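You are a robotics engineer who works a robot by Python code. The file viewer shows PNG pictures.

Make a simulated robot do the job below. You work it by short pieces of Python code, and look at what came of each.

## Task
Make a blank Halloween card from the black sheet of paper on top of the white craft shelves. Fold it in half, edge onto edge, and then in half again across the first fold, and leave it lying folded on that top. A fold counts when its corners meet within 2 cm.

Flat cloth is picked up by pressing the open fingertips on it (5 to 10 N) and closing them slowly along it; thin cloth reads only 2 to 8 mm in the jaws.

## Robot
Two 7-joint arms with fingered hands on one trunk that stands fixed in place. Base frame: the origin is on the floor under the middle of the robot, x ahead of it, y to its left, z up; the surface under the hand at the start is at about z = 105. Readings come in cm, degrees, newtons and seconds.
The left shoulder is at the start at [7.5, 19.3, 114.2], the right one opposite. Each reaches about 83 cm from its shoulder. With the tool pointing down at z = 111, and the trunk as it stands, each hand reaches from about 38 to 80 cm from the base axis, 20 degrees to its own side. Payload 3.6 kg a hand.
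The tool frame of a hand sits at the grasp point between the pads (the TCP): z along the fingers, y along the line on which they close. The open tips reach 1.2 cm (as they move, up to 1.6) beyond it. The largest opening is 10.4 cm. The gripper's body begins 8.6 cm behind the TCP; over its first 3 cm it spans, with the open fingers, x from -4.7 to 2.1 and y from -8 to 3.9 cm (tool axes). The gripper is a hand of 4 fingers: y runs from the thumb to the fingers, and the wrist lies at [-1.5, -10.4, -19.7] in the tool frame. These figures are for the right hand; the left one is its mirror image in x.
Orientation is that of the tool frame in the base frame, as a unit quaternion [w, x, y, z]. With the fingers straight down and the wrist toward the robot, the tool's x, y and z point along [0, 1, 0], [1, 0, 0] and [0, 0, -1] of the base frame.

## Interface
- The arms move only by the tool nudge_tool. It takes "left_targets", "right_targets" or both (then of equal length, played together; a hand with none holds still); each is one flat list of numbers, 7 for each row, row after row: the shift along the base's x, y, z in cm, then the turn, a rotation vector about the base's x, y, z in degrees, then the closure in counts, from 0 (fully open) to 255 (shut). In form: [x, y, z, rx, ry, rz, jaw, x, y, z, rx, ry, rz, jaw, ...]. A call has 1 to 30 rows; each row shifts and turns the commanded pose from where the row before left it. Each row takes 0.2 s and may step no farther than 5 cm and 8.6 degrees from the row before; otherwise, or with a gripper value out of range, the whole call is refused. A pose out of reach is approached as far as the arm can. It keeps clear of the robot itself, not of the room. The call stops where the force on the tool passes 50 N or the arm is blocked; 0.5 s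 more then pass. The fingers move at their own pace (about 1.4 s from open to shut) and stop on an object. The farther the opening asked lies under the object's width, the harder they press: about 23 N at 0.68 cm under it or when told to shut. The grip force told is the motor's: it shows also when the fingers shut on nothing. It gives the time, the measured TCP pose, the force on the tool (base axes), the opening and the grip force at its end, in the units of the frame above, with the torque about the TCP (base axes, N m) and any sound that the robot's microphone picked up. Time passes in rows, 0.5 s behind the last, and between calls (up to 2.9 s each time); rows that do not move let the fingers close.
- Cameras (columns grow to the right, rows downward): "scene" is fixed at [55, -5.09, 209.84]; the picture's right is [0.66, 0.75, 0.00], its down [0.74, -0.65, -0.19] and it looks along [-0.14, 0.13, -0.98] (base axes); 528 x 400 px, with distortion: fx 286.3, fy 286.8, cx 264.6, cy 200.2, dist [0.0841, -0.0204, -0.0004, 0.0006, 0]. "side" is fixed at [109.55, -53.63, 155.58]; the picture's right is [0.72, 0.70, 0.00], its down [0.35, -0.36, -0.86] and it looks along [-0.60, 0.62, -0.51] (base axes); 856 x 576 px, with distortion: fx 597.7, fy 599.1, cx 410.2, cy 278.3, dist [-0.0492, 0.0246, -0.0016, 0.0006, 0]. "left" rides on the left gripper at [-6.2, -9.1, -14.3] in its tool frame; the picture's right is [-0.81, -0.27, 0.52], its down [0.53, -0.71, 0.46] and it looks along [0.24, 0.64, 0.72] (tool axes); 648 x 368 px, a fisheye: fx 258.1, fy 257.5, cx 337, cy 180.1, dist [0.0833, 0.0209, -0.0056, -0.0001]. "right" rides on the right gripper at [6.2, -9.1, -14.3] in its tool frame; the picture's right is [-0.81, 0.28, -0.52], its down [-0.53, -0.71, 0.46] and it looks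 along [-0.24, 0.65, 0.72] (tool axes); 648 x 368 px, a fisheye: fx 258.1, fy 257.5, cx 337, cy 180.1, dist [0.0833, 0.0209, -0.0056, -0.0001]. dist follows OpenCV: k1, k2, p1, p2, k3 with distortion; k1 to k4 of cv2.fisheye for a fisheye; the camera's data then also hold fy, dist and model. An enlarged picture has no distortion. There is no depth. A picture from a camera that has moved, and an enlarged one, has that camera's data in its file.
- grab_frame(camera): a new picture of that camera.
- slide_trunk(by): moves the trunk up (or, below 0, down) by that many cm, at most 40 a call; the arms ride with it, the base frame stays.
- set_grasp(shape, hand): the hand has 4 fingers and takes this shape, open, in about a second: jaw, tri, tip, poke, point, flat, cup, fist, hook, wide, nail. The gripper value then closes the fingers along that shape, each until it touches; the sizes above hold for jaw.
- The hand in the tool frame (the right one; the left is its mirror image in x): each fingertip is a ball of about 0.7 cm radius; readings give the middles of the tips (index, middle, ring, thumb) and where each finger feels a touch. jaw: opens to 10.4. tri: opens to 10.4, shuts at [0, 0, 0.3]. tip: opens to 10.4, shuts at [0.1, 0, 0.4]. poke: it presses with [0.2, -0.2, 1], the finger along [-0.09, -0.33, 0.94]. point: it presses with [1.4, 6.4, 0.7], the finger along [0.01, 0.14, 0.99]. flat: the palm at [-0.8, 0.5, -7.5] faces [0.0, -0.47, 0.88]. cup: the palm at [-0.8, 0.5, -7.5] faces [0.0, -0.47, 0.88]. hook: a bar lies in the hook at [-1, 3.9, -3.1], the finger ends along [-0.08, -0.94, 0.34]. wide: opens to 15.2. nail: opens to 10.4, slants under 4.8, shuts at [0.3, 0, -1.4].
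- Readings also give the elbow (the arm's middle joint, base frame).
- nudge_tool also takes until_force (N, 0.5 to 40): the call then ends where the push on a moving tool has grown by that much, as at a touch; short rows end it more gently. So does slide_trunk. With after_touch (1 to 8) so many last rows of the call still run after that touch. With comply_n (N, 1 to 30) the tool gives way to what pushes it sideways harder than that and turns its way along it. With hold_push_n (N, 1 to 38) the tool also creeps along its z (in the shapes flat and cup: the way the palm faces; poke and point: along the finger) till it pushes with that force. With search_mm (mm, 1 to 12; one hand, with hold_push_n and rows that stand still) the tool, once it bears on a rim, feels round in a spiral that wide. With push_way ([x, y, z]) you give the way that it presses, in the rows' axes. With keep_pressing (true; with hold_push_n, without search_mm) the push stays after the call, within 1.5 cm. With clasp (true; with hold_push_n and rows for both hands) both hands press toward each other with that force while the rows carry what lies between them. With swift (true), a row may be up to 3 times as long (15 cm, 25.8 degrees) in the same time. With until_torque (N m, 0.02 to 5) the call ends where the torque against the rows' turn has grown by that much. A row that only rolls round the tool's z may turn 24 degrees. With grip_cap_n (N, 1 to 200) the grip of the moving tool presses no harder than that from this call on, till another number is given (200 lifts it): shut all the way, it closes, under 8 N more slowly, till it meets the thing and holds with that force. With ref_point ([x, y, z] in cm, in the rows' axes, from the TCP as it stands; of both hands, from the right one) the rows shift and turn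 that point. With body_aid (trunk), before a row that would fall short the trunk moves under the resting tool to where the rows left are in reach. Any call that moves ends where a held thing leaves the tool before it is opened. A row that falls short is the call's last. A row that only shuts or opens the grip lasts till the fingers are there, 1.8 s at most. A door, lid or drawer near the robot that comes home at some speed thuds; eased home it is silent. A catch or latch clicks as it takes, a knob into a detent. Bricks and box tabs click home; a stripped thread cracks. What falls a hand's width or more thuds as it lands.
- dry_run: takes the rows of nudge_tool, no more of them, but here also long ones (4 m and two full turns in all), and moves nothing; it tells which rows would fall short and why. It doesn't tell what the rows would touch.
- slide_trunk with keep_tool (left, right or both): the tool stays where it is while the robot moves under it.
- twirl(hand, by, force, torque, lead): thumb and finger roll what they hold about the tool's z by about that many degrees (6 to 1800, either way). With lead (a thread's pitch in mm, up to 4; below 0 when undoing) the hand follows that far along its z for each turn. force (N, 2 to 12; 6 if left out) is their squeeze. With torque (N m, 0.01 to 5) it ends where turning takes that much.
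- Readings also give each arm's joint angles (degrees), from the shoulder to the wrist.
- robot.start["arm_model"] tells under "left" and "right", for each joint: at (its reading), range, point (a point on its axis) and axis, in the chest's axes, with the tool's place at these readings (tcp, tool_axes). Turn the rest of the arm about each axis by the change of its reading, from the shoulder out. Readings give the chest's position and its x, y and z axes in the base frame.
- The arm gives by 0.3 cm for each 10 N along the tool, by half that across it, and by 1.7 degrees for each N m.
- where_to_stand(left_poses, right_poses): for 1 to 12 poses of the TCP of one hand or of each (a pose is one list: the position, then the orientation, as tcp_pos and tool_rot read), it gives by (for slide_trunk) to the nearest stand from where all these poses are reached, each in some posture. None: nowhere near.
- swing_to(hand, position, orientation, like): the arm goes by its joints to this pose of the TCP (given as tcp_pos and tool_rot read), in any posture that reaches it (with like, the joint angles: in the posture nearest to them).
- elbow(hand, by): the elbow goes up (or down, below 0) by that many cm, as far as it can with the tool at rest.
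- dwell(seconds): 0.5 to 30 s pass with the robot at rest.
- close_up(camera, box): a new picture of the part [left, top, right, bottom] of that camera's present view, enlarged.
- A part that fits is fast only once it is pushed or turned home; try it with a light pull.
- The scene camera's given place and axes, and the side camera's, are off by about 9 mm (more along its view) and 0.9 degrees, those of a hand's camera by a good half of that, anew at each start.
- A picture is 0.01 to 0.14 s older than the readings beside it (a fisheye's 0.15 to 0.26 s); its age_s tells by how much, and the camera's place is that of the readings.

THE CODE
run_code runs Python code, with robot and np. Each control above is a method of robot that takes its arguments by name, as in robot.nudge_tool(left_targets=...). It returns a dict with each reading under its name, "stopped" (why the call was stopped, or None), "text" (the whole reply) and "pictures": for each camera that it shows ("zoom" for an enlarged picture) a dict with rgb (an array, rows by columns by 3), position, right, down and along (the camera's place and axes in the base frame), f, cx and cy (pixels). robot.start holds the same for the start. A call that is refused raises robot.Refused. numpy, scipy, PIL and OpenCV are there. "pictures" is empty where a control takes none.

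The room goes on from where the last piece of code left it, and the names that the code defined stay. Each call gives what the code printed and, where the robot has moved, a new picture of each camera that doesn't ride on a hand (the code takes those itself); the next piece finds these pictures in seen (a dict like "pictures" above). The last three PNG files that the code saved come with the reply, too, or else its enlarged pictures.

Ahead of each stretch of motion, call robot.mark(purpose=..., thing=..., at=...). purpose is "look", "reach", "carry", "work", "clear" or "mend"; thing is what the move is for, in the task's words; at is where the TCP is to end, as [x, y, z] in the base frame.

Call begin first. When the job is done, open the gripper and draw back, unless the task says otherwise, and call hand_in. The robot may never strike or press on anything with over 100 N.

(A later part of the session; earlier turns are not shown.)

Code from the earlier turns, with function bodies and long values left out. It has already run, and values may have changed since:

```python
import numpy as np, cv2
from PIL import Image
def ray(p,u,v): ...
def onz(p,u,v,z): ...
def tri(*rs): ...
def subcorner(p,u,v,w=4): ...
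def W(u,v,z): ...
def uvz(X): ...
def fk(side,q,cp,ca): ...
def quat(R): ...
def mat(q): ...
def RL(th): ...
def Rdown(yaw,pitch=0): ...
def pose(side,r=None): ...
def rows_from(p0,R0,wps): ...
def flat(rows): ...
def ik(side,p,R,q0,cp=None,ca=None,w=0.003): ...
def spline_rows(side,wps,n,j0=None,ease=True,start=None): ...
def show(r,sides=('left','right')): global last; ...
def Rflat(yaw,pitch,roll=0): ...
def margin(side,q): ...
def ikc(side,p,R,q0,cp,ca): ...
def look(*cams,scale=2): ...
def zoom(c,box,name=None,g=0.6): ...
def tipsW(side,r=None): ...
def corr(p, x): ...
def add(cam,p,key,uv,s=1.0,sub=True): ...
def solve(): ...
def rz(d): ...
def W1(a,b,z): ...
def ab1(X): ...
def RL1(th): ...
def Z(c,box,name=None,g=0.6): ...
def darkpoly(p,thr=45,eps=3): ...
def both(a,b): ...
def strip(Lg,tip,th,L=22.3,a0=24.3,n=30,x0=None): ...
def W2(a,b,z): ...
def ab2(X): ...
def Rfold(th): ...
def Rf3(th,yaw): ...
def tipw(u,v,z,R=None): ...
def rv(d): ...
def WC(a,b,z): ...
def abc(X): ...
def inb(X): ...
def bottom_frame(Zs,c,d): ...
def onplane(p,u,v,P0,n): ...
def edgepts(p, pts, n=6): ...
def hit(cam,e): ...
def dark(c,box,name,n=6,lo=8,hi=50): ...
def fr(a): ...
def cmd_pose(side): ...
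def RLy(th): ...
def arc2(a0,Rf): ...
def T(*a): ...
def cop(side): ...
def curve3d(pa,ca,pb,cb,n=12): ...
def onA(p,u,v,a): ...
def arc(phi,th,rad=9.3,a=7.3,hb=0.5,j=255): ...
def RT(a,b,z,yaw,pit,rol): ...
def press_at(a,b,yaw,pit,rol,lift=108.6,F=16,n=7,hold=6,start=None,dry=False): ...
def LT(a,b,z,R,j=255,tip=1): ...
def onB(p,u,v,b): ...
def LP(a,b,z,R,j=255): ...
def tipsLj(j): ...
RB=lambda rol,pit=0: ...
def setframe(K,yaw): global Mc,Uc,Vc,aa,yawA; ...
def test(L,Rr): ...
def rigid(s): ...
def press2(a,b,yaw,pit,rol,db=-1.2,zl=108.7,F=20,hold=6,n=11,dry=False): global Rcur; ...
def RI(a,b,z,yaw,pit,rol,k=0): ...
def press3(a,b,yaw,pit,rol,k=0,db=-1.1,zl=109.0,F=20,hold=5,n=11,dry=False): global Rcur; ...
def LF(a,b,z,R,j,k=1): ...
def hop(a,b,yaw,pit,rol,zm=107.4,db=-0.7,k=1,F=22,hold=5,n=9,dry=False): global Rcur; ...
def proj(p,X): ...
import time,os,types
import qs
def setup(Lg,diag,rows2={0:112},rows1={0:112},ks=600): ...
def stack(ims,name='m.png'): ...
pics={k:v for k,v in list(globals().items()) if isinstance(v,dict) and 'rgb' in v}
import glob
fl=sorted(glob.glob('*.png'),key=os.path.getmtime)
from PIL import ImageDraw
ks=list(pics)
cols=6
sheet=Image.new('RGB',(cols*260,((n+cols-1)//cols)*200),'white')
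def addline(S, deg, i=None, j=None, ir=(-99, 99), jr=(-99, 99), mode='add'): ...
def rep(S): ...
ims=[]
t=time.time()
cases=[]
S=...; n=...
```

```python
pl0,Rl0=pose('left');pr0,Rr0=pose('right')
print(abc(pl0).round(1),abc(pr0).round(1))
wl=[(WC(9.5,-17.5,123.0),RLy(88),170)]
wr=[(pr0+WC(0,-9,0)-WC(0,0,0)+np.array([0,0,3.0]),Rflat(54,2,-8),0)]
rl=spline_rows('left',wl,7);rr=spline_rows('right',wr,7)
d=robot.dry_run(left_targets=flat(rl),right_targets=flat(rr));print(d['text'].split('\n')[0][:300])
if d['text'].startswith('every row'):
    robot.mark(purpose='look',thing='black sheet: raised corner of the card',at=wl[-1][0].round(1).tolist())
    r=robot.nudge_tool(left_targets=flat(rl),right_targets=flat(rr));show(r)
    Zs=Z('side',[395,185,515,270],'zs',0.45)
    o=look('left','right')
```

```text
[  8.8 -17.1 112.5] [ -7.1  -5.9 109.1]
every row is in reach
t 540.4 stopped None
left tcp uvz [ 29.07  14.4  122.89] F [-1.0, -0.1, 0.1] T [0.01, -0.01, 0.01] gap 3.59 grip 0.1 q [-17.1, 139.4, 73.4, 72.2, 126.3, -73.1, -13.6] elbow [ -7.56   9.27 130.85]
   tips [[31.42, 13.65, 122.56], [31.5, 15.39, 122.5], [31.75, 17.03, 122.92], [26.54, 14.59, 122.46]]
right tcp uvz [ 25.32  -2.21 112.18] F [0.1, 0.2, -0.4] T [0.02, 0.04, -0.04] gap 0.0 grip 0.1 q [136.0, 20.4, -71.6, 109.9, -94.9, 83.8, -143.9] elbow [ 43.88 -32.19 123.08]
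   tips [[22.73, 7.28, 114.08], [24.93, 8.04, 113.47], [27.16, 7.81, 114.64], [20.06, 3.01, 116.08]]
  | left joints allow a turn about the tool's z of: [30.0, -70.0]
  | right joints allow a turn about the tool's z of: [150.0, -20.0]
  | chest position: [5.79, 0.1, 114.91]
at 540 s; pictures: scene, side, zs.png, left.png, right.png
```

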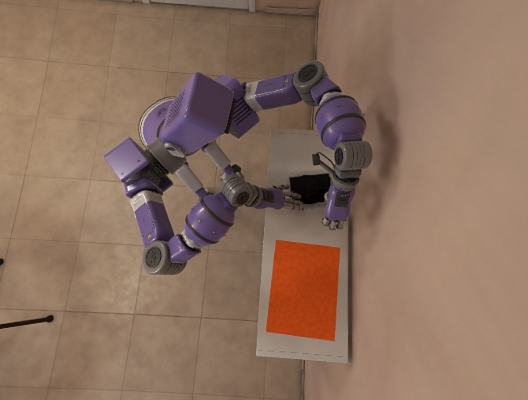

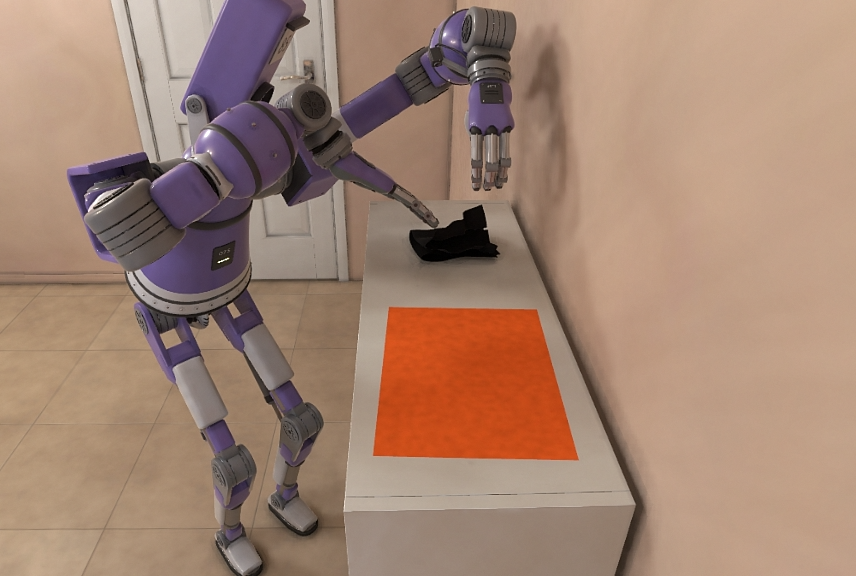

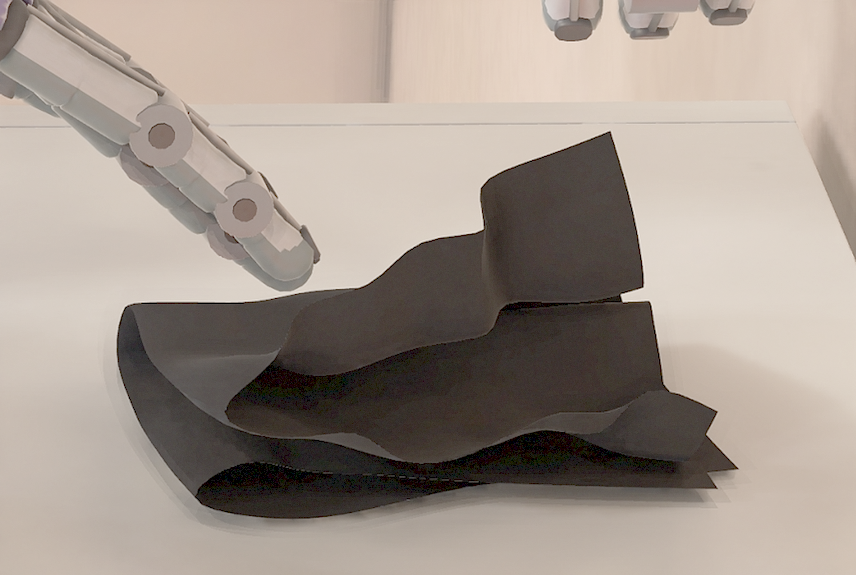

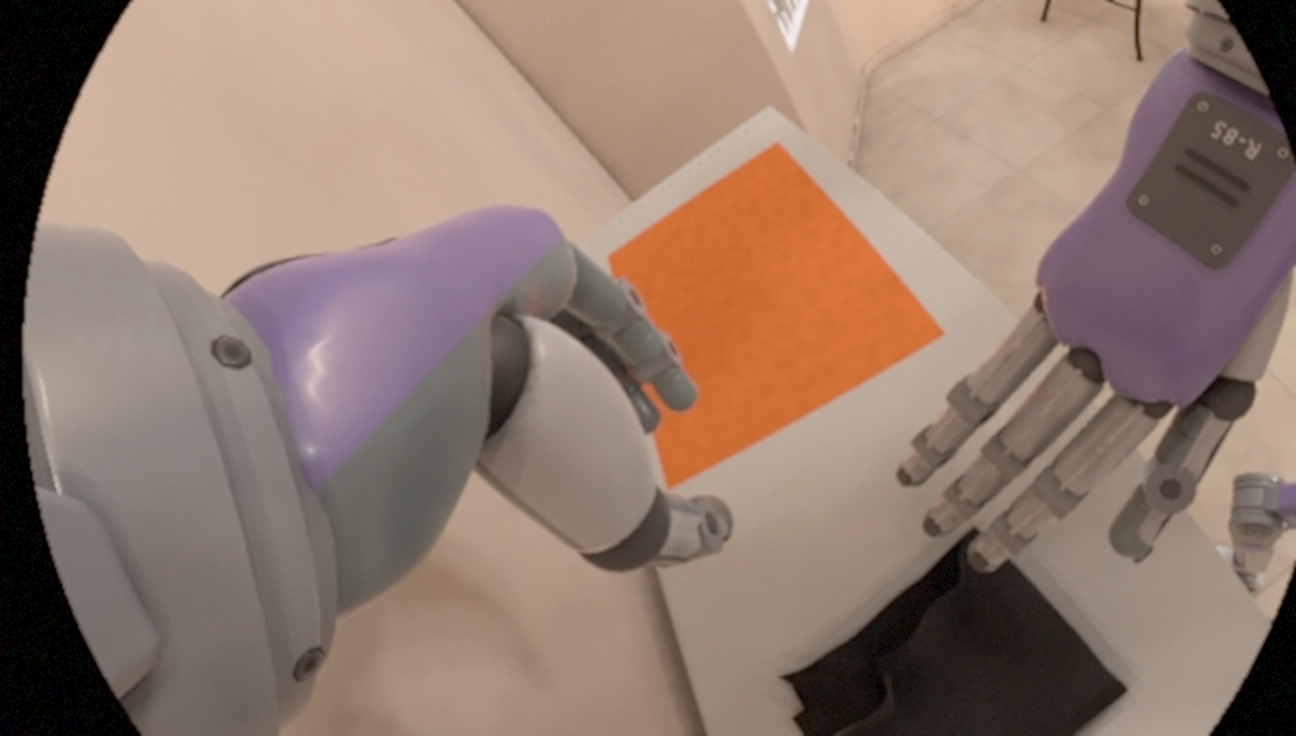

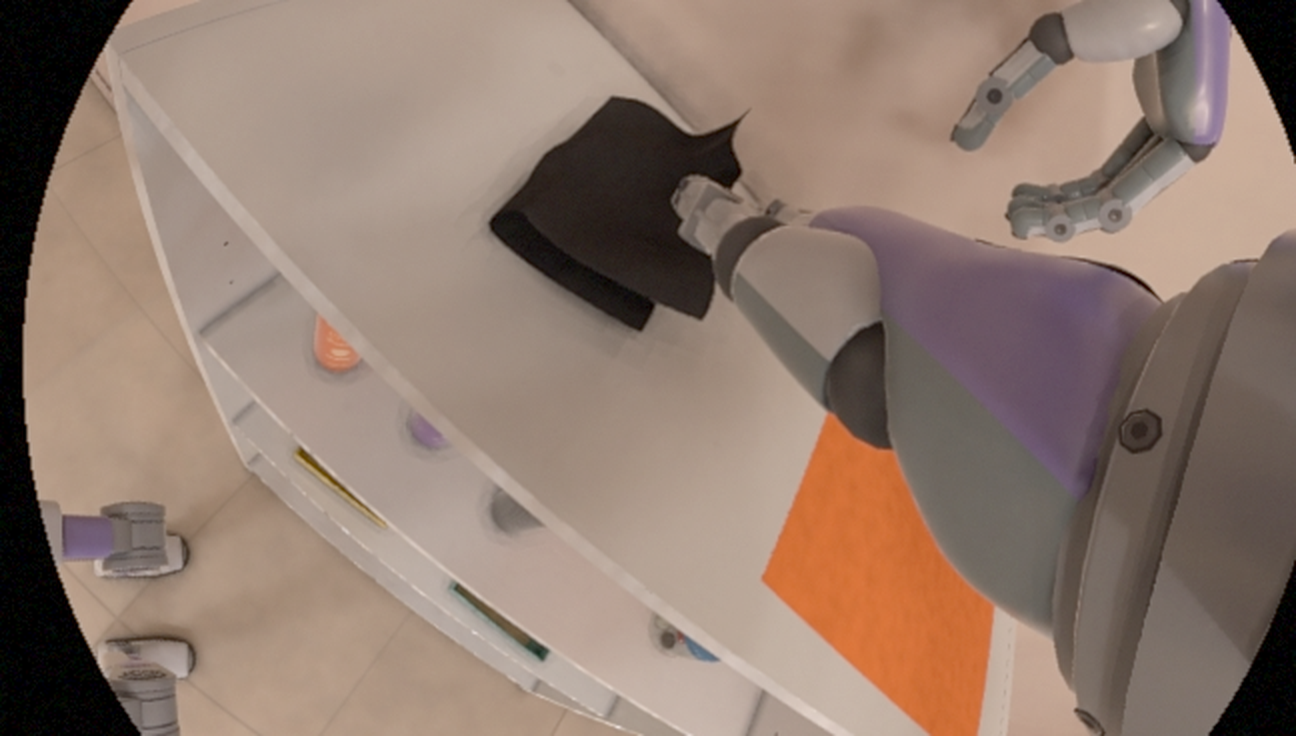

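```python
Zr=Z('right',[235,25,395,185],'zr',0.4)
Zl2=Z('left',[380,250,580,368],'zl',0.4)
Zt=Z('scene',[280,165,345,215],'zt',0.4)
```

```text
at 540 s; pictures: zr.png, zl.png, zt.png
```

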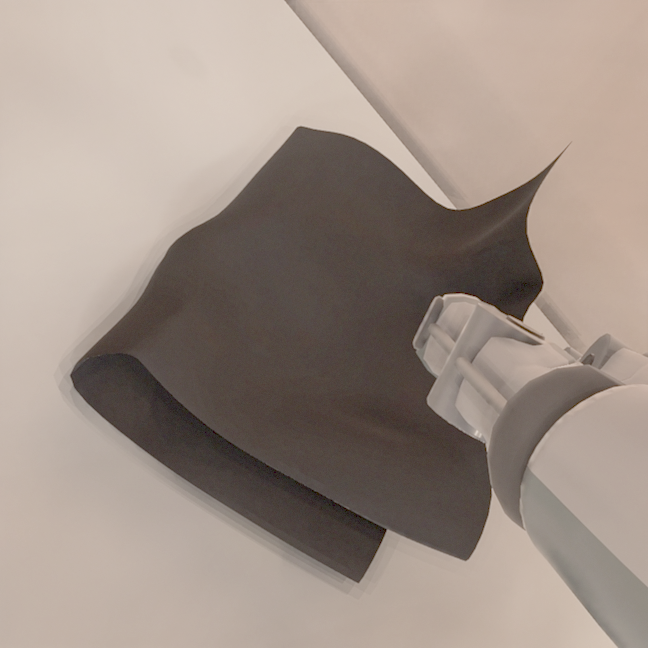

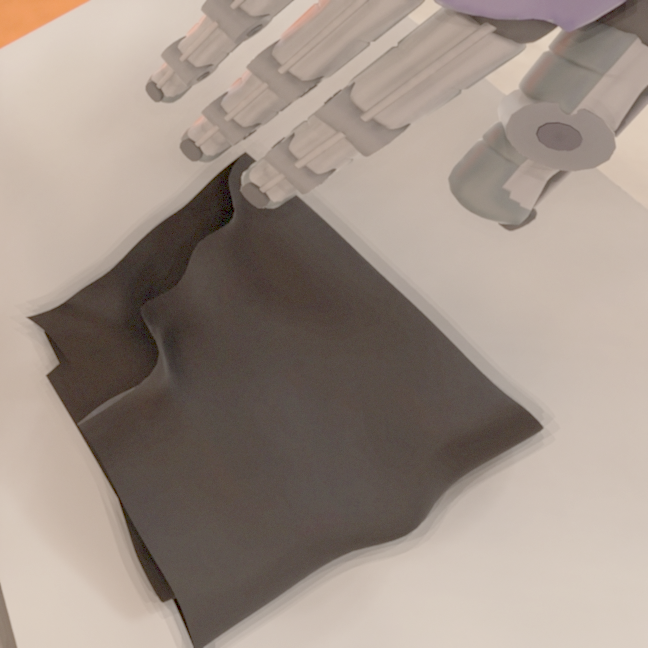

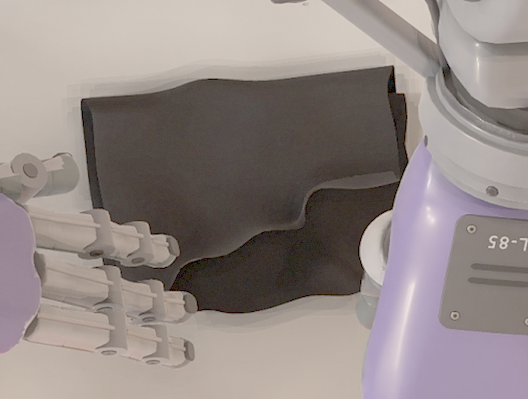

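```python
print('C',T((Zr,572,141),(Zs,610,131),(Zl2,78,425)))
print('B',T((Zs,717,411),(Zl2,28,317)))
print('D',T((Zs,738,469),(Zl2,46,375)))
print('M2',T((Zs,225,413),(Zl2,245,153),(Zr,467,560)))
print('M1',T((Zs,196,497),(Zr,359,582)))
print('K',T((Zs,118,335),(Zr,70,376),(Zl2,543,428)))
print('A',[abc(onz(Zs,717,489,z)).round(1).tolist() for z in (105.1,105.3,105.6)])
cr_=[(298,127),(345,135),(385,158),(420,190),(450,208),(480,205),(520,187),(550,165),(572,141)]
cl=[(78,425),(82,433),(100,467),(130,515),(165,580),(180,612),(197,648)]
ct=[(402,178),(398,170),(394,140),(390,110),(388,90),(388,68)]
E1=curve3d(Zr,cr_,Zt,ct,14);print(E1.round(1))
E1b=curve3d(Zr,cr_,Zl2,cl,14);print(E1b.round(1))
cs=[(225,413),(245,385),(278,352),(292,315),(320,298),(360,288),(390,265),(420,244),(484,231),(481,195),(490,178),(550,155),(610,131)]
cl=[(245,153),(230,175),(232,218),(195,245),(180,282),(143,305),(150,330),(159,352),(150,375),(110,402),(78,425)]
E2=curve3d(Zs,cs,Zl2,cl,16);print(E2.round(1))
```

```text
C ([11.6, -7.5, 114.3], [0.23, 0.13, 0.24])
B ([14.3, -11.3, 107.9], [0.02, 0.02])
D ([15.5, -9.1, 105.1], [0.05, 0.05])
M2 ([1.6, -13.7, 109.3], [0.09, 0.22, 0.22])
M1 ([0.9, -12.6, 106.2], [0.09, 0.09])
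K ([-1.1, -3.3, 106.2], [0.06, 0.26, 0.22])
A [[14.7, -10.3, 105.1], [14.6, -10.7, 105.3], [14.5, -11.2, 105.6]]
[[ 12.8  -1.  107.    0. ]
 [ 12.7  -1.8 107.7   0. ]
 [ 12.6  -2.5 108.3   0. ]
 [ 12.6  -3.2 108.6   0. ]
 [ 12.7  -4.  108.9   0. ]
 [ 12.8  -4.8 108.9   0. ]
 [ 12.9  -5.5 109.    0. ]
 [ 13.   -6.3 109.3   0. ]
 [ 13.   -6.9 110.    0. ]
 [ 12.8  -7.2 110.9   0.1]
 [ 12.6  -7.4 111.8   0.1]
 [ 12.5  -7.6 112.6   0.1]
 [ 12.3  -7.7 113.4   0. ]
 [ 12.   -7.7 114.3   0. ]]
[[ 12.9  -1.  106.9   0. ]
 [ 12.8  -1.7 107.6   0. ]
 [ 12.6  -2.5 108.3   0. ]
 [ 12.7  -3.2 108.6   0. ]
 [ 12.8  -4.  108.8   0. ]
 [ 13.   -4.8 108.8   0. ]
 [ 13.2  -5.5 108.9   0. ]
 [ 13.3  -6.3 109.2   0. ]
 [ 13.1  -6.9 109.9   0. ]
 [ 12.8  -7.2 110.9   0. ]
 [ 12.5  -7.4 111.8   0.2]
 [ 12.1  -7.5 112.8   0.2]
 [ 11.8  -7.5 113.6   0.2]
 [ 11.5  -7.5 114.5   0.2]]
[[  1.5 -13.6 109.1   0. ]
 [  2.1 -13.2 109.7   0. ]
 [  2.7 -12.8 110.1   0. ]
 [  3.1 -12.1 110.6   0. ]
 [  3.7 -11.3 111.    0. ]
 [  4.5 -11.1 111.2   0. ]
 [  5.3 -10.9 111.5   0. ]
 [  6.  -10.3 111.8   0. ]
 [  6.8  -9.9 112.1   0. ]
 [  7.7  -9.8 112.2   0. ]
 [  8.3  -9.  112.3   0. ]
 [  8.4  -8.2 112.9   0. ]
 [  9.2  -7.8 113.2   0. ]
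 [ 10.   -7.6 113.5   0. ]
 [ 10.8  -7.4 113.7   0. ]
 [ 11.7  -7.3 114.    0. ]]
at 540 s; pictures: none, as the robot has not moved
```

```python
def base(Lg=5.5,diag=0,ks=300):
    S=setup(Lg,diag,{0:62,1:62,-1:105},{0:108},ks=ks)
    addline(S,15,i=1,jr=(0,9));addline(S,-15,i=1,jr=(-9,0));addline(S,-15,i=-1,jr=(-9,0));addline(S,10,i=-1,jr=(0,9))
    return S
def run(cases,n=220):
    ims=[];t=time.time()
    for nm,S in cases:
        print(nm,S.it(n),round(time.time()-t));c,d=rep(S);print({k:c[k] for k in ('A','B','C','D','M1','M2')});print(d);ims.append(S.draw(sc=11))
    stack(ims)
cases=[]
S=base();cases.append(('plain',S))
S=base();addline(S,62,j=5);cases.append(('flap 62',S))
S=base();addline(S,110,j=5);cases.append(('flap 110',S))
S=base();addline(S,58,j=5);addline(S,58,j=-7);cases.append(('all 58',S))
S=base();addline(S,62,j=5,ir=(-12,-3));cases.append(('C 62',S))
run(cases)
```

```text
plain (219, np.float64(0.09802764750192317)) 13
{'A': [14.5, -12.6, 0.2], 'B': [14.4, -12.7, 0.3], 'C': [15.5, -10.7, 3.0], 'D': [15.6, -10.9, 0.0], 'M1': [0.3, -11.8, 0.0], 'M2': [0.6, -10.8, 4.9]}
{'AD': 2.0, 'BC': 3.5, 'AB': 0.2, 'CD': 3.0, 'BD': 2.2, 'AC': 3.5, 'MM': 5.0, 'top': np.float64(4.9)}
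flap 62 (219, np.float64(0.08399646792025987)) 26
{'A': [14.6, -12.6, -0.0], 'B': [14.4, -12.3, 0.1], 'C': [15.2, -10.5, 1.5], 'D': [15.6, -11.0, -0.0], 'M1': [0.3, -11.8, 0.1], 'M2': [0.2, -10.8, 4.0]}
{'AD': 1.9, 'BC': 2.4, 'AB': 0.4, 'CD': 1.6, 'BD': 1.8, 'AC': 2.6, 'MM': 4.0, 'top': np.float64(4.0)}
flap 110 (219, np.float64(0.08399646792025987)) 38
{'A': [14.6, -12.6, -0.0], 'B': [14.4, -12.3, 0.1], 'C': [15.2, -10.5, 1.5], 'D': [15.6, -11.0, -0.0], 'M1': [0.3, -11.8, 0.1], 'M2': [0.2, -10.8, 4.0]}
{'AD': 1.9, 'BC': 2.4, 'AB': 0.4, 'CD': 1.6, 'BD': 1.8, 'AC': 2.6, 'MM': 4.0, 'top': np.float64(4.0)}
all 58 (83, np.float64(0.0007184161838909623)) 42
{'A': [15.2, -11.5, 0.0], 'B': [15.0, -11.6, 1.0], 'C': [15.3, -10.9, 1.2], 'D': [15.3, -11.1, -0.0], 'M1': [0.0, -11.4, 0.2], 'M2': [0.1, -11.0, 2.5]}
{'AD': 0.4, 'BC': 0.8, 'AB': 1.0, 'CD': 1.2, 'BD': 1.2, 'AC': 1.3, 'MM': 2.3, 'top': np.float64(2.5)}
C 62 (69, np.float64(0.0019183934351329982)) 47
{'A': [14.5, -12.6, 0.2], 'B': [14.5, -12.6, 0.3], 'C': [15.5, -10.4, 2.5], 'D': [15.6, -11.0, -0.0], 'M1': [0.3, -11.8, 0.0], 'M2': [0.5, -10.9, 4.6]}
{'AD': 2.0, 'BC': 3.3, 'AB': 0.1, 'CD': 2.6, 'BD': 2.0, 'AC': 3.3, 'MM': 4.7, 'top': np.float64(4.6)}
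at 540 s; pictures: m.png
```

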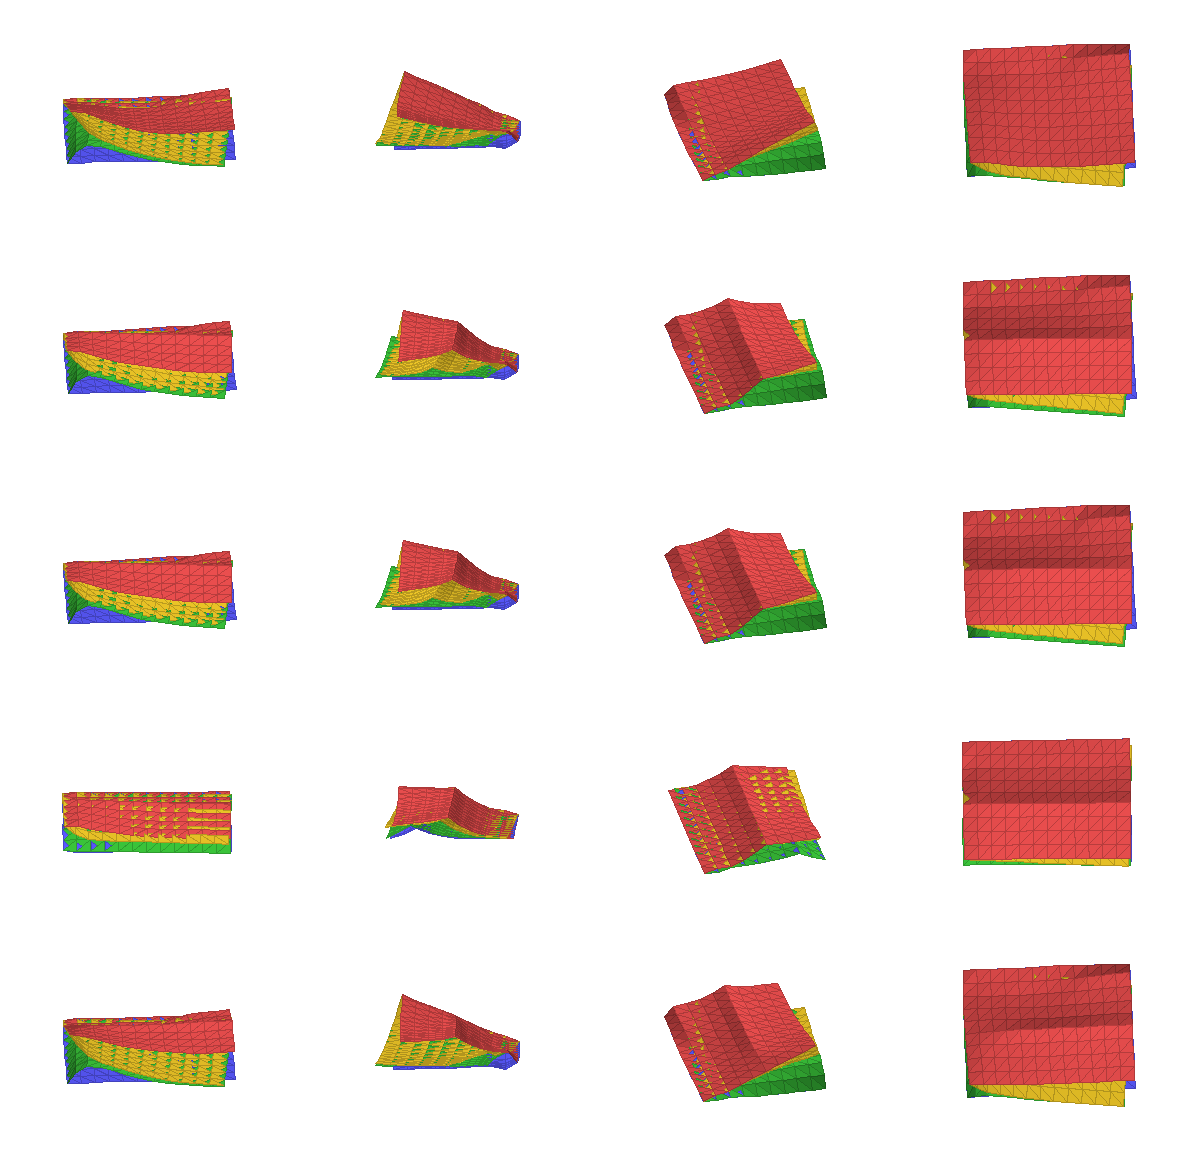

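```python
def setup(Lg,diag,rows2={0:112},rows1={0:112},ks=600,h=0.1,yld=62):
    S=qs.Sheet(Lg=Lg,diag=diag,ks=ks,h=h,yld=yld);S.fold(True)
    s1=np.sign(S.th[S.line(i=0,jr=(-8,-2))][0]);so=np.sign(S.th[S.line(j=0,ir=(-10,-3))][0])
    S.sg=(s1,so)
    for i,v in rows1.items(): S.th0[S.line(i=i)]=s1*np.radians(v)
    for j,v in rows2.items():
        S.th0[S.line(j=j,ir=(-12,0))]=so*np.radians(v);S.th0[S.line(j=j,ir=(0,12))]=-so*np.radians(v)
    return S
cases=[]
cases.append(('ks30',setup(5.5,0,{0:100},{0:105},ks=30,h=0.15,yld=70)))
cases.append(('ks300 Lg7',setup(7,0,{0:100},{0:105},ks=300,h=0.15,yld=70)))
cases.append(('ks300 90',setup(5.5,0,{0:85},{0:90},ks=300,h=0.15,yld=85)))
cases.append(('ks3000',setup(5.5,1,{0:100},{0:105},ks=3000,h=0.15,yld=70)))
run(cases,350)
```

```text
ks30 (349, np.float64(0.11966884736386517)) 15
{'A': [14.6, -13.0, 0.1], 'B': [14.4, -13.0, 1.7], 'C': [15.3, -10.7, 2.5], 'D': [15.5, -11.0, -0.0], 'M1': [0.1, -11.9, 0.2], 'M2': [0.2, -10.7, 4.3]}
{'AD': 2.2, 'BC': 2.6, 'AB': 1.6, 'CD': 2.5, 'BD': 2.8, 'AC': 3.4, 'MM': 4.3, 'top': np.float64(4.3)}
ks300 Lg7 (349, np.float64(0.15786734136803685)) 30
{'A': [13.5, -13.8, 1.8], 'B': [13.8, -12.7, 5.2], 'C': [15.8, -8.3, 7.0], 'D': [16.0, -10.6, -0.0], 'M1': [0.8, -12.1, -0.0], 'M2': [0.6, -9.2, 7.8]}
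{'AD': 4.4, 'BC': 5.2, 'AB': 3.6, 'CD': 7.4, 'BD': 6.0, 'AC': 7.9, 'MM': 8.3, 'top': np.float64(7.8)}
ks300 90 (349, np.float64(0.5395040578152047)) 44
{'A': [13.4, -13.8, 0.6], 'B': [13.7, -13.0, 4.1], 'C': [15.6, -9.5, 5.5], 'D': [15.8, -10.7, -0.0], 'M1': [0.6, -12.0, 0.0], 'M2': [0.5, -9.8, 6.7]}
{'AD': 4.0, 'BC': 4.2, 'AB': 3.6, 'CD': 5.6, 'BD': 5.1, 'AC': 6.9, 'MM': 7.1, 'top': np.float64(6.7)}
ks3000 (349, np.float64(0.2790583394897556)) 59
{'A': [14.2, -12.9, 0.6], 'B': [14.2, -12.7, 2.2], 'C': [15.8, -9.4, 5.1], 'D': [15.8, -10.6, -0.0], 'M1': [0.6, -12.0, -0.0], 'M2': [0.7, -10.3, 6.3]}
{'AD': 2.9, 'BC': 4.7, 'AB': 1.6, 'CD': 5.2, 'BD': 3.4, 'AC': 5.9, 'MM': 6.5, 'top': np.float64(6.3)}
at 540 s; pictures: m.png
```

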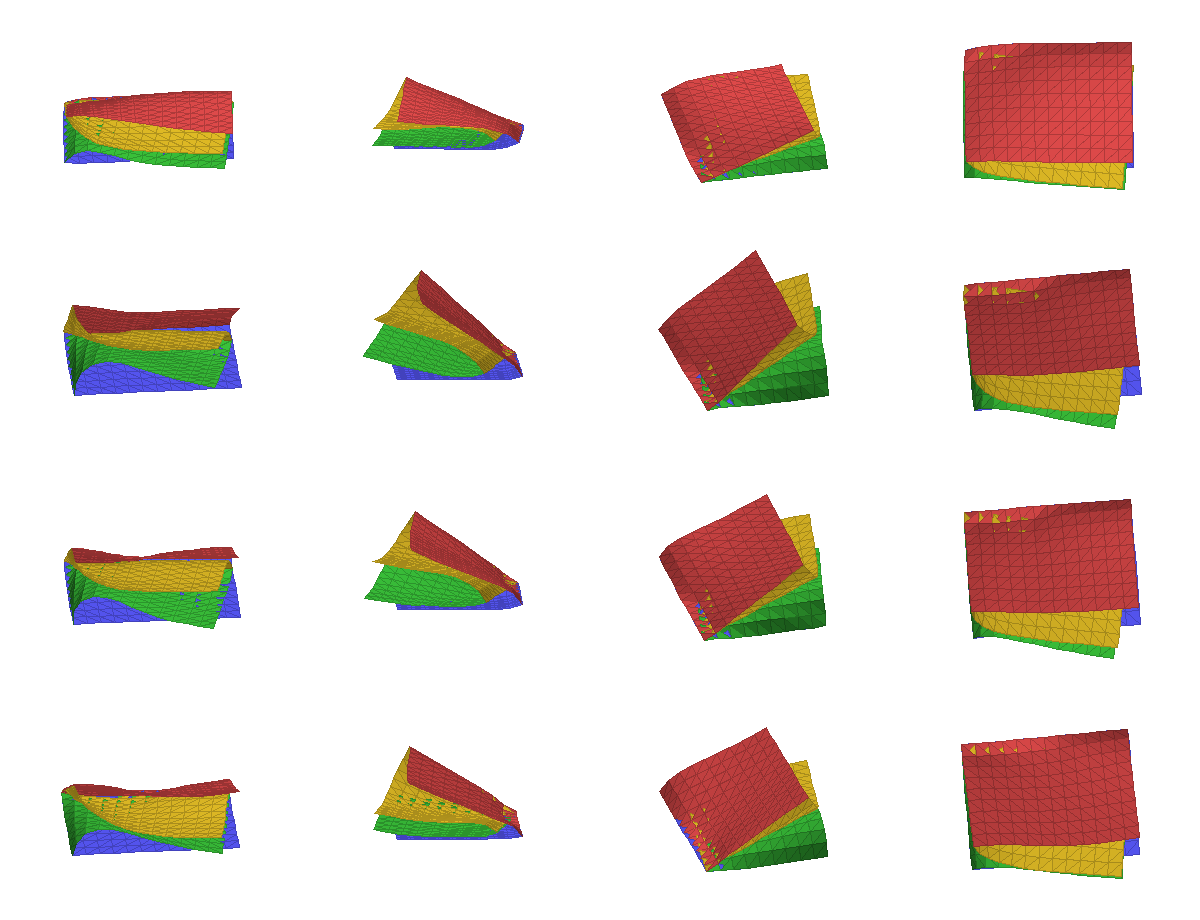

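```python
import linecache,re
fn0=hop.__code__.co_filename;print(fn0,Z.__code__.co_filename,strip.__code__.co_filename)
pre=re.sub(r'\d+.*$','',fn0)
keys=[k for k in linecache.cache if k.startswith(pre)];print(len(keys))
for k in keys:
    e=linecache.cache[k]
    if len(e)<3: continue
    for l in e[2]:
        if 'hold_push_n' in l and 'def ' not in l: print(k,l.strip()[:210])
```

```text
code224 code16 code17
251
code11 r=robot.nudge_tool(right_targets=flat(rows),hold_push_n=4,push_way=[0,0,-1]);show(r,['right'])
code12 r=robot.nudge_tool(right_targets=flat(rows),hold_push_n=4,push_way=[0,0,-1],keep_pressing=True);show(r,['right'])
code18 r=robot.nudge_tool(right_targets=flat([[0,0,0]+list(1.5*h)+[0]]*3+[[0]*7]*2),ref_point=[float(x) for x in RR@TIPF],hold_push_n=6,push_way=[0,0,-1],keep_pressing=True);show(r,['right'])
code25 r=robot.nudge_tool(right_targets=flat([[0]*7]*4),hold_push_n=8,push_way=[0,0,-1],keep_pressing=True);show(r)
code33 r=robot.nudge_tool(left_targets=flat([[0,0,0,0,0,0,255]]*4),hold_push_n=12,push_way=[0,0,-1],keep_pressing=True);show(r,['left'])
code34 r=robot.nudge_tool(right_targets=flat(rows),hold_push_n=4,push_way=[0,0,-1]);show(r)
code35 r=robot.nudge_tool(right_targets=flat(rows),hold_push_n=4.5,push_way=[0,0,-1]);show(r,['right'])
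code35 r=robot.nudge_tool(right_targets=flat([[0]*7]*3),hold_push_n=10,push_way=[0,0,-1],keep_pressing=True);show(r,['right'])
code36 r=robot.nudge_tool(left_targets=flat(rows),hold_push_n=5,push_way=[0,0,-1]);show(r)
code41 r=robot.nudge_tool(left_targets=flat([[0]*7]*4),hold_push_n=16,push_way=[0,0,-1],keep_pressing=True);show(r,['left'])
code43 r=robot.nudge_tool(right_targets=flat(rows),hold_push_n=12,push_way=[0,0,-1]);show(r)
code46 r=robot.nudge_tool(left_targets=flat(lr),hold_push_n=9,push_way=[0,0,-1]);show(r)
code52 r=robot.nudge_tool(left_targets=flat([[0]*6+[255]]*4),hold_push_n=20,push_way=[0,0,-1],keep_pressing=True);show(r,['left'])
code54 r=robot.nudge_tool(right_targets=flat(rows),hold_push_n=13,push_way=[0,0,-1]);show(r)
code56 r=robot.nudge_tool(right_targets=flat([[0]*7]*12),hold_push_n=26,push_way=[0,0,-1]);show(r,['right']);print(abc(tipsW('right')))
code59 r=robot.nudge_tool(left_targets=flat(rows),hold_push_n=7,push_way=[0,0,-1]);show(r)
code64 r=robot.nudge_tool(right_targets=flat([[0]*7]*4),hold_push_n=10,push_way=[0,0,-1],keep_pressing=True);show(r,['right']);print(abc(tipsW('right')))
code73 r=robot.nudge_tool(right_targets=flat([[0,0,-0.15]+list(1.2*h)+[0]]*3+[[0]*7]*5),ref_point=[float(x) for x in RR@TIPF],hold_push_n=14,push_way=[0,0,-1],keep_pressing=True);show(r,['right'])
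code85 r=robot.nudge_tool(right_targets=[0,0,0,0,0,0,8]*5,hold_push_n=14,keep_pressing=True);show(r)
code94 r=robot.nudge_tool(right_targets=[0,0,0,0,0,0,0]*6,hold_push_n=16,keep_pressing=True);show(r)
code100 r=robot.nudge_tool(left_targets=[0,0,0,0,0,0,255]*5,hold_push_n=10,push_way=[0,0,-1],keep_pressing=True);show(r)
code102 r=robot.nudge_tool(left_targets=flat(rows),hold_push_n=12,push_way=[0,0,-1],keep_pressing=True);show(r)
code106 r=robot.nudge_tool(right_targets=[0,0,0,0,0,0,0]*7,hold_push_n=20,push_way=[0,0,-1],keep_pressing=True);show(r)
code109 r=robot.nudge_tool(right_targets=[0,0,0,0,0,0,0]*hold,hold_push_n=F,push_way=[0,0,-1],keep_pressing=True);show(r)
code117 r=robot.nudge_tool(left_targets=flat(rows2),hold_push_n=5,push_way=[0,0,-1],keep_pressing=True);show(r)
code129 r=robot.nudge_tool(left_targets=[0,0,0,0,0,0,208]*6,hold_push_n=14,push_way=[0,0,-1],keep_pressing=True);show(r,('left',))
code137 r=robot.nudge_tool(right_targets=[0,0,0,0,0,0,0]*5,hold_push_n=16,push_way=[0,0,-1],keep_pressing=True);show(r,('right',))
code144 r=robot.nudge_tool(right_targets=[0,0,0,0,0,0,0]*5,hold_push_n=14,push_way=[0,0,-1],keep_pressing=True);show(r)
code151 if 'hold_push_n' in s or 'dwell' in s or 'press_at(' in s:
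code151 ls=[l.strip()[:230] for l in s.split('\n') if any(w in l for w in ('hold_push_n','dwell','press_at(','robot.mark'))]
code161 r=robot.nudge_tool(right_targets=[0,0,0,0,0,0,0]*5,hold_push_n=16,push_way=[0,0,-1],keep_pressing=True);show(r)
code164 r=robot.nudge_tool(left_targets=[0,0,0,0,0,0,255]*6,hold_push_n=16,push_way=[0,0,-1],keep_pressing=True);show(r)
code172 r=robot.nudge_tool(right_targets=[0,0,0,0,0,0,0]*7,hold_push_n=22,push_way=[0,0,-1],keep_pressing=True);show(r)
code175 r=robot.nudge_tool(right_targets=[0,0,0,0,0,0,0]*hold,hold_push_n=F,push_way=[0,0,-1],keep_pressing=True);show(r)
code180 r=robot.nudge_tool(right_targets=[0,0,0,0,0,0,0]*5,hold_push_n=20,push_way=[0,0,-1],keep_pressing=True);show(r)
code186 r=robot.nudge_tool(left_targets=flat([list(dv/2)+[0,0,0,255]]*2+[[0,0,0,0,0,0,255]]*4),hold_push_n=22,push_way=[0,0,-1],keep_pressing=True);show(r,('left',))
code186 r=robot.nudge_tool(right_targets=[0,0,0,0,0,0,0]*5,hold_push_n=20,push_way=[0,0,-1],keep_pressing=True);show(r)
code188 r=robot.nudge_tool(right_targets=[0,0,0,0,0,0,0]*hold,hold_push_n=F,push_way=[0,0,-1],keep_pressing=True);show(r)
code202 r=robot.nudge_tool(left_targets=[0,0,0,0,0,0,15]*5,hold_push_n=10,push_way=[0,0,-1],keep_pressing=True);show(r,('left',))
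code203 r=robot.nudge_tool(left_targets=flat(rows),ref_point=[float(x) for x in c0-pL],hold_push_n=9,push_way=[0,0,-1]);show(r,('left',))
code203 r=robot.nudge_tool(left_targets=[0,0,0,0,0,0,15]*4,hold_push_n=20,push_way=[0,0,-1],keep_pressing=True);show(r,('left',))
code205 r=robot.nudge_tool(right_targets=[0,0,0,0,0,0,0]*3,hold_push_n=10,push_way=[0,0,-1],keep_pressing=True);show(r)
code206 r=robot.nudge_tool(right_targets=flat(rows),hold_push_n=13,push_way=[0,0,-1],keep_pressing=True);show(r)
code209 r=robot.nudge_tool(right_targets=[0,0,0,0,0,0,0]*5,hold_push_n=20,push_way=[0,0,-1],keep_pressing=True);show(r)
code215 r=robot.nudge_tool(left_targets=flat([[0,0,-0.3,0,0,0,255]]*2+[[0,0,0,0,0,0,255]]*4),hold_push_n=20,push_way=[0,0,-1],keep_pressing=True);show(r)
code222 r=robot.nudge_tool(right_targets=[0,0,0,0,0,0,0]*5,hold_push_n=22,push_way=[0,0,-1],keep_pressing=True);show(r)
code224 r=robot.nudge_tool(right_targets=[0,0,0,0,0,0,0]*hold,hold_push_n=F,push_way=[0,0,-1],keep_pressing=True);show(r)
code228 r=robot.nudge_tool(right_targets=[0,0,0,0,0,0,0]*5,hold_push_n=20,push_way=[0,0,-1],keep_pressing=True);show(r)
at 540 s; pictures: none, as the robot has not moved
```

```python
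def base(Lg=6.0,diag=0,ks=100,dmg=True,h=0.14):
    S=setup(Lg,diag,{0:100,1:28,-1:28},{0:100},ks=ks,h=h,yld=200)
    addline(S,15,i=1,jr=(0,9));addline(S,-15,i=1,jr=(-9,0))
    if dmg:
        addline(S,-35,j=5,ir=(-12,-5));addline(S,-30,j=6,ir=(-12,-2));addline(S,-40,j=6,ir=(2,12))
        addline(S,-25,i=-3,jr=(4,9));addline(S,35,i=-4,jr=(5,9));addline(S,-50,i=-8,jr=(5,9));addline(S,45,i=-9,jr=(5,9))
    return S
def lock(S,j,deg):
    for jj in (j,-j): addline(S,deg,j=jj,mode='set')
    return S
def run(cases,n=200,sc=11):
    ims=[];t=time.time()
    for nm,S in cases:
        q=S.it(n,plastic=False);c,d=rep(S);print(nm,q[0],round(float(q[1]),2),round(time.time()-t),{k:c[k] for k in ('A','B','C','D','M1','M2')});print('     ',d);ims.append(S.draw(sc=sc,sz=(300,180)))
    stack(ims)
cases=[('dmg',base())]+[(f'j{j} {dg}',lock(base(),j,dg)) for j,dg in ((5,35),(5,60),(5,-35),(5,-60),(5,-90),(7,60),(7,-60))]
run(cases)
```

```text
dmg 199 0.12 9 {'A': [14.3, -13.2, 0.3], 'B': [14.4, -12.5, 3.2], 'C': [15.4, -9.7, 4.7], 'D': [15.7, -10.8, -0.0], 'M1': [0.4, -11.9, 0.0], 'M2': [0.6, -9.9, 6.4]}
      {'AD': 2.8, 'BC': 3.3, 'AB': 3.0, 'CD': 4.8, 'BD': 3.8, 'AC': 5.7, 'MM': 6.7, 'top': np.float64(6.4)}
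j5 35 199 0.1 18 {'A': [14.5, -12.9, 0.5], 'B': [14.3, -12.6, 3.0], 'C': [15.2, -10.2, 4.3], 'D': [15.7, -10.8, -0.0], 'M1': [0.5, -11.9, 0.0], 'M2': [0.4, -10.1, 6.0]}
      {'AD': 2.5, 'BC': 2.9, 'AB': 2.5, 'CD': 4.4, 'BD': 3.8, 'AC': 4.7, 'MM': 6.3, 'top': np.float64(6.0)}
j5 60 199 0.09 28 {'A': [14.9, -12.1, 0.6], 'B': [14.4, -12.6, 2.5], 'C': [15.3, -10.0, 4.0], 'D': [15.7, -10.8, -0.0], 'M1': [0.4, -11.8, 0.1], 'M2': [0.5, -10.3, 5.7]}
      {'AD': 1.6, 'BC': 3.1, 'AB': 2.0, 'CD': 4.1, 'BD': 3.3, 'AC': 4.0, 'MM': 5.8, 'top': np.float64(5.7)}
j5 -35 199 0.16 38 {'A': [14.6, -12.8, 1.8], 'B': [14.8, -11.4, 4.0], 'C': [15.5, -9.5, 4.9], 'D': [15.7, -10.8, 0.5], 'M1': [0.5, -11.9, 0.1], 'M2': [0.7, -9.7, 6.6]}
      {'AD': 2.6, 'BC': 2.2, 'AB': 2.6, 'CD': 4.6, 'BD': 3.7, 'AC': 4.6, 'MM': 6.9, 'top': np.float64(6.6)}
j5 -60 199 0.04 50 {'A': [15.0, -10.9, 4.5], 'B': [15.1, -8.6, 5.7], 'C': [15.1, -8.3, 5.9], 'D': [15.4, -10.8, 2.8], 'M1': [0.2, -11.4, 2.9], 'M2': [0.3, -8.6, 6.1]}
      {'AD': 1.7, 'BC': 0.4, 'AB': 2.6, 'CD': 4.0, 'BD': 3.7, 'AC': 3.0, 'MM': 4.3, 'top': np.float64(6.1)}
j5 -90 199 0.04 63 {'A': [14.7, -9.0, 6.7], 'B': [15.3, -5.5, 5.8], 'C': [15.0, -4.5, 6.3], 'D': [15.5, -10.5, 3.7], 'M1': [0.2, -10.7, 4.3], 'M2': [0.4, -5.2, 6.8]}
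      {'AD': 3.4, 'BC': 1.2, 'AB': 3.7, 'CD': 6.6, 'BD': 5.4, 'AC': 4.5, 'MM': 6.0, 'top': np.float64(6.9)}
j7 60 199 0.07 74 {'A': [14.8, -12.2, 1.0], 'B': [14.4, -12.6, 2.4], 'C': [15.4, -9.6, 4.7], 'D': [15.7, -10.5, -0.0], 'M1': [0.5, -11.9, 0.1], 'M2': [0.5, -10.1, 6.0]}
      {'AD': 2.2, 'BC': 3.9, 'AB': 1.5, 'CD': 4.8, 'BD': 3.4, 'AC': 4.6, 'MM': 6.2, 'top': np.float64(6.0)}
j7 -60 199 0.04 85 {'A': [15.1, -10.6, 3.2], 'B': [15.3, -9.4, 3.9], 'C': [15.2, -8.8, 4.4], 'D': [15.3, -10.7, 1.8], 'M1': [-0.0, -11.1, 2.0], 'M2': [0.2, -9.1, 5.0]}
      {'AD': 1.4, 'BC': 0.8, 'AB': 1.4, 'CD': 3.2, 'BD': 2.5, 'AC': 2.2, 'MM': 3.6, 'top': np.float64(5.0)}
at 540 s; pictures: m.png
```

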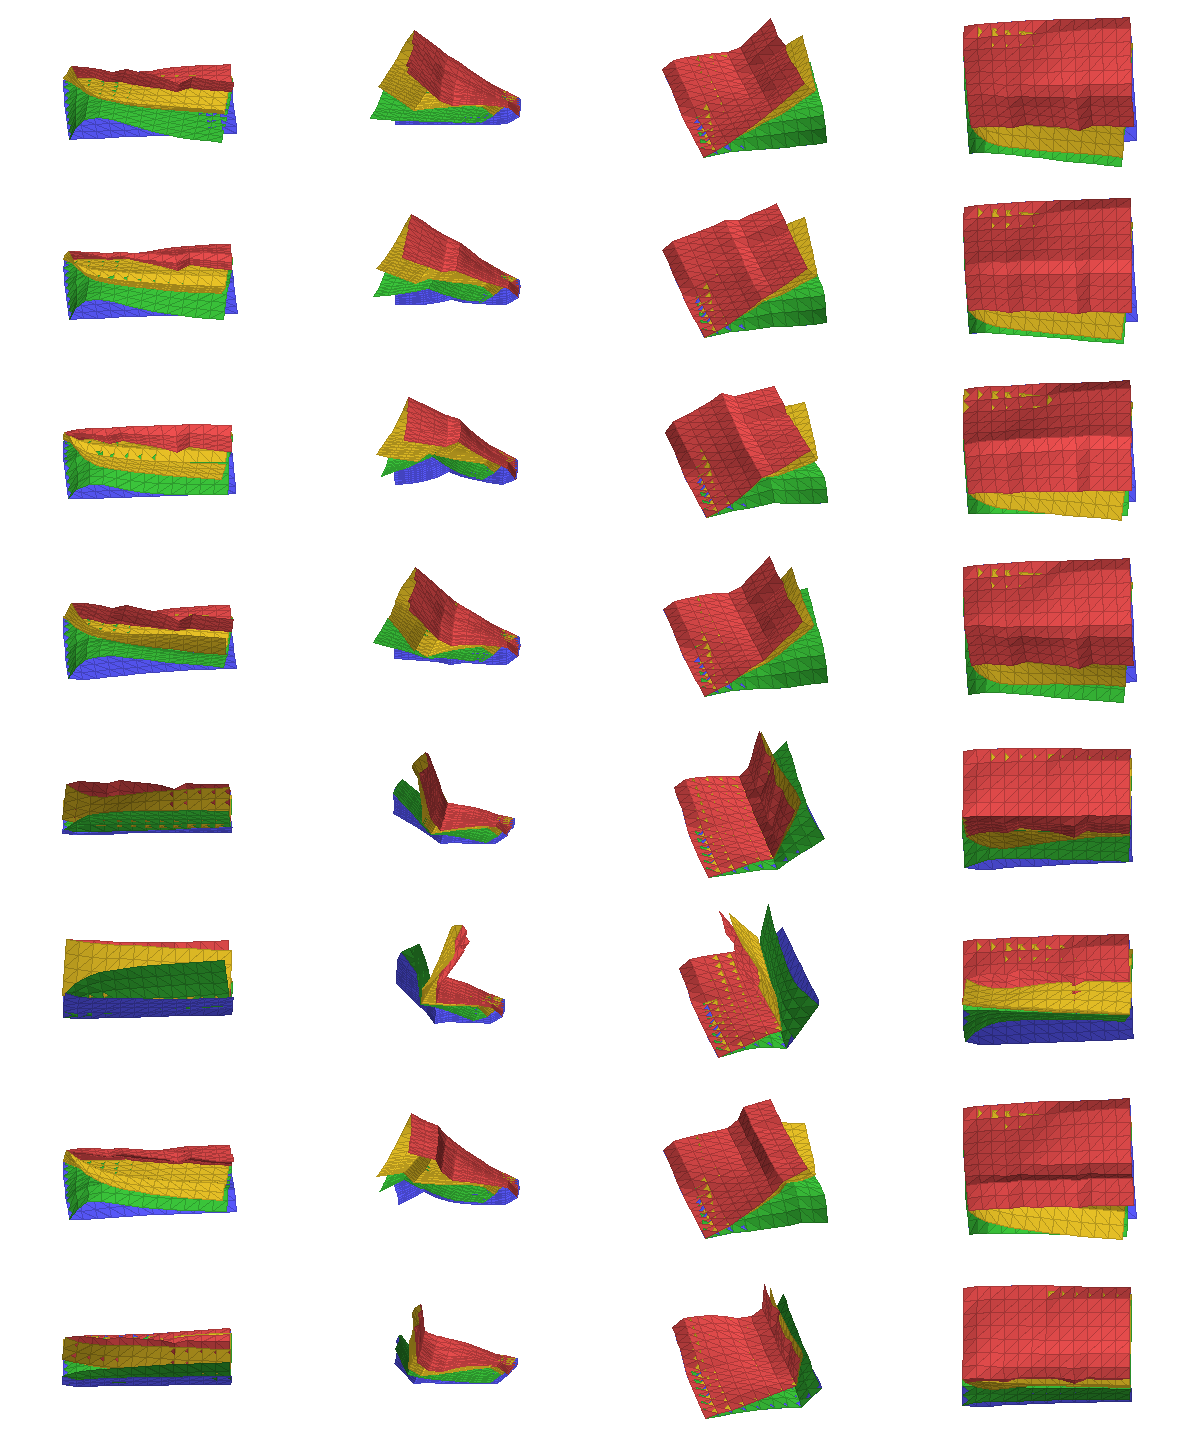

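```python
def tent(S,j,deg,flap_only):
    X=S.X.copy();L1=j*qs.H;L2=(9-j)*qs.H;t=np.radians(deg)
    al=np.arctan2(L2*np.sin(t),L1+L2*np.cos(t));be=t-al
    s=np.abs(S.J)*qs.H;m=(S.J>0) if flap_only else (S.J!=0)
    y=np.where(s<=L1,-s*np.cos(al),-L1*np.cos(al)-(s-L1)*np.cos(be));z=np.where(s<=L1,s*np.sin(al),L1*np.sin(al)-(s-L1)*np.sin(be))
    X[m,1]=y[m];X[m,2]+=z[m]+(X[m,2]*0.3);S.X=X;S.ang(S.X)
    for jj in ((j,) if flap_only else (j,-j)): addline(S,deg,j=jj,mode='set')
    return S
cases=[(f'j{j} {dg} {fo}',tent(base(),j,dg,fo)) for j,dg,fo in ((5,60,False),(5,85,False),(6,85,False),(7,85,False),(5,60,True),(5,85,True),(6,100,True),(4,85,True))]
run(cases)
```

```text
j5 60 False 199 0.15 9 {'A': [14.8, -11.4, 1.7], 'B': [14.4, -11.5, 3.8], 'C': [15.2, -9.0, 4.6], 'D': [15.7, -10.0, -0.0], 'M1': [0.5, -11.1, 0.1], 'M2': [0.5, -9.0, 6.8]}
      {'AD': 2.4, 'BC': 2.7, 'AB': 2.1, 'CD': 4.7, 'BD': 4.3, 'AC': 3.8, 'MM': 7.0, 'top': np.float64(6.8)}
j5 85 False 81 0.0 13 {'A': [15.3, -9.5, 0.2], 'B': [14.8, -10.2, 1.8], 'C': [15.2, -8.6, 3.6], 'D': [15.3, -9.5, -0.0], 'M1': [0.1, -9.9, 0.5], 'M2': [0.3, -9.3, 4.0]}
      {'AD': 0.2, 'BC': 2.4, 'AB': 1.8, 'CD': 3.7, 'BD': 2.0, 'AC': 3.5, 'MM': 3.6, 'top': np.float64(4.6)}
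j6 85 False 199 0.11 22 {'A': [15.4, -9.7, 1.4], 'B': [14.5, -9.9, 1.4], 'C': [15.0, -9.0, 4.1], 'D': [15.5, -9.5, -0.0], 'M1': [0.4, -10.6, 0.4], 'M2': [0.1, -8.9, 4.6]}
      {'AD': 1.4, 'BC': 2.9, 'AB': 0.9, 'CD': 4.2, 'BD': 1.8, 'AC': 2.8, 'MM': 4.5, 'top': np.float64(5.6)}
j7 85 False 199 0.12 31 {'A': [15.3, -10.5, 2.4], 'B': [14.8, -10.9, 3.8], 'C': [15.2, -9.1, 4.6], 'D': [15.5, -9.6, 0.0], 'M1': [0.4, -10.9, 0.3], 'M2': [0.3, -9.0, 6.7]}
      {'AD': 2.6, 'BC': 2.0, 'AB': 1.5, 'CD': 4.6, 'BD': 4.1, 'AC': 2.6, 'MM': 6.7, 'top': np.float64(6.7)}
j5 60 True 39 0.0 33 {'A': [15.2, -11.6, 0.1], 'B': [15.0, -11.1, 0.3], 'C': [15.2, -10.2, 1.4], 'D': [15.3, -11.2, -0.0], 'M1': [0.1, -11.5, 0.7], 'M2': [0.5, -11.0, 3.2]}
      {'AD': 0.4, 'BC': 1.4, 'AB': 0.6, 'CD': 1.7, 'BD': 0.4, 'AC': 1.9, 'MM': 2.6, 'top': np.float64(3.6)}
j5 85 True 36 0.0 36 {'A': [15.3, -11.5, 0.1], 'B': [14.8, -10.3, 0.3], 'C': [15.1, -9.5, 1.6], 'D': [15.3, -11.2, -0.0], 'M1': [0.2, -11.5, 0.7], 'M2': [0.3, -10.2, 3.2]}
      {'AD': 0.3, 'BC': 1.6, 'AB': 1.3, 'CD': 2.3, 'BD': 1.1, 'AC': 2.5, 'MM': 2.8, 'top': np.float64(4.3)}
j6 100 True 38 0.0 38 {'A': [15.2, -11.6, 0.1], 'B': [14.8, -9.2, 0.3], 'C': [15.1, -9.3, 2.5], 'D': [15.3, -11.3, -0.0], 'M1': [0.2, -11.5, 0.8], 'M2': [0.1, -9.4, 2.9]}
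      {'AD': 0.3, 'BC': 2.2, 'AB': 2.4, 'CD': 3.2, 'BD': 2.2, 'AC': 3.3, 'MM': 3.0, 'top': np.float64(5.1)}
j4 85 True 47 0.0 41 {'A': [15.2, -11.5, 0.1], 'B': [14.9, -9.9, 0.3], 'C': [15.2, -9.3, 2.3], 'D': [15.3, -11.2, -0.0], 'M1': [0.2, -11.4, 0.8], 'M2': [0.4, -10.0, 3.3]}
      {'AD': 0.3, 'BC': 2.1, 'AB': 1.6, 'CD': 3.0, 'BD': 1.4, 'AC': 3.1, 'MM': 2.9, 'top': np.float64(4.1)}
at 540 s; pictures: m.png
```

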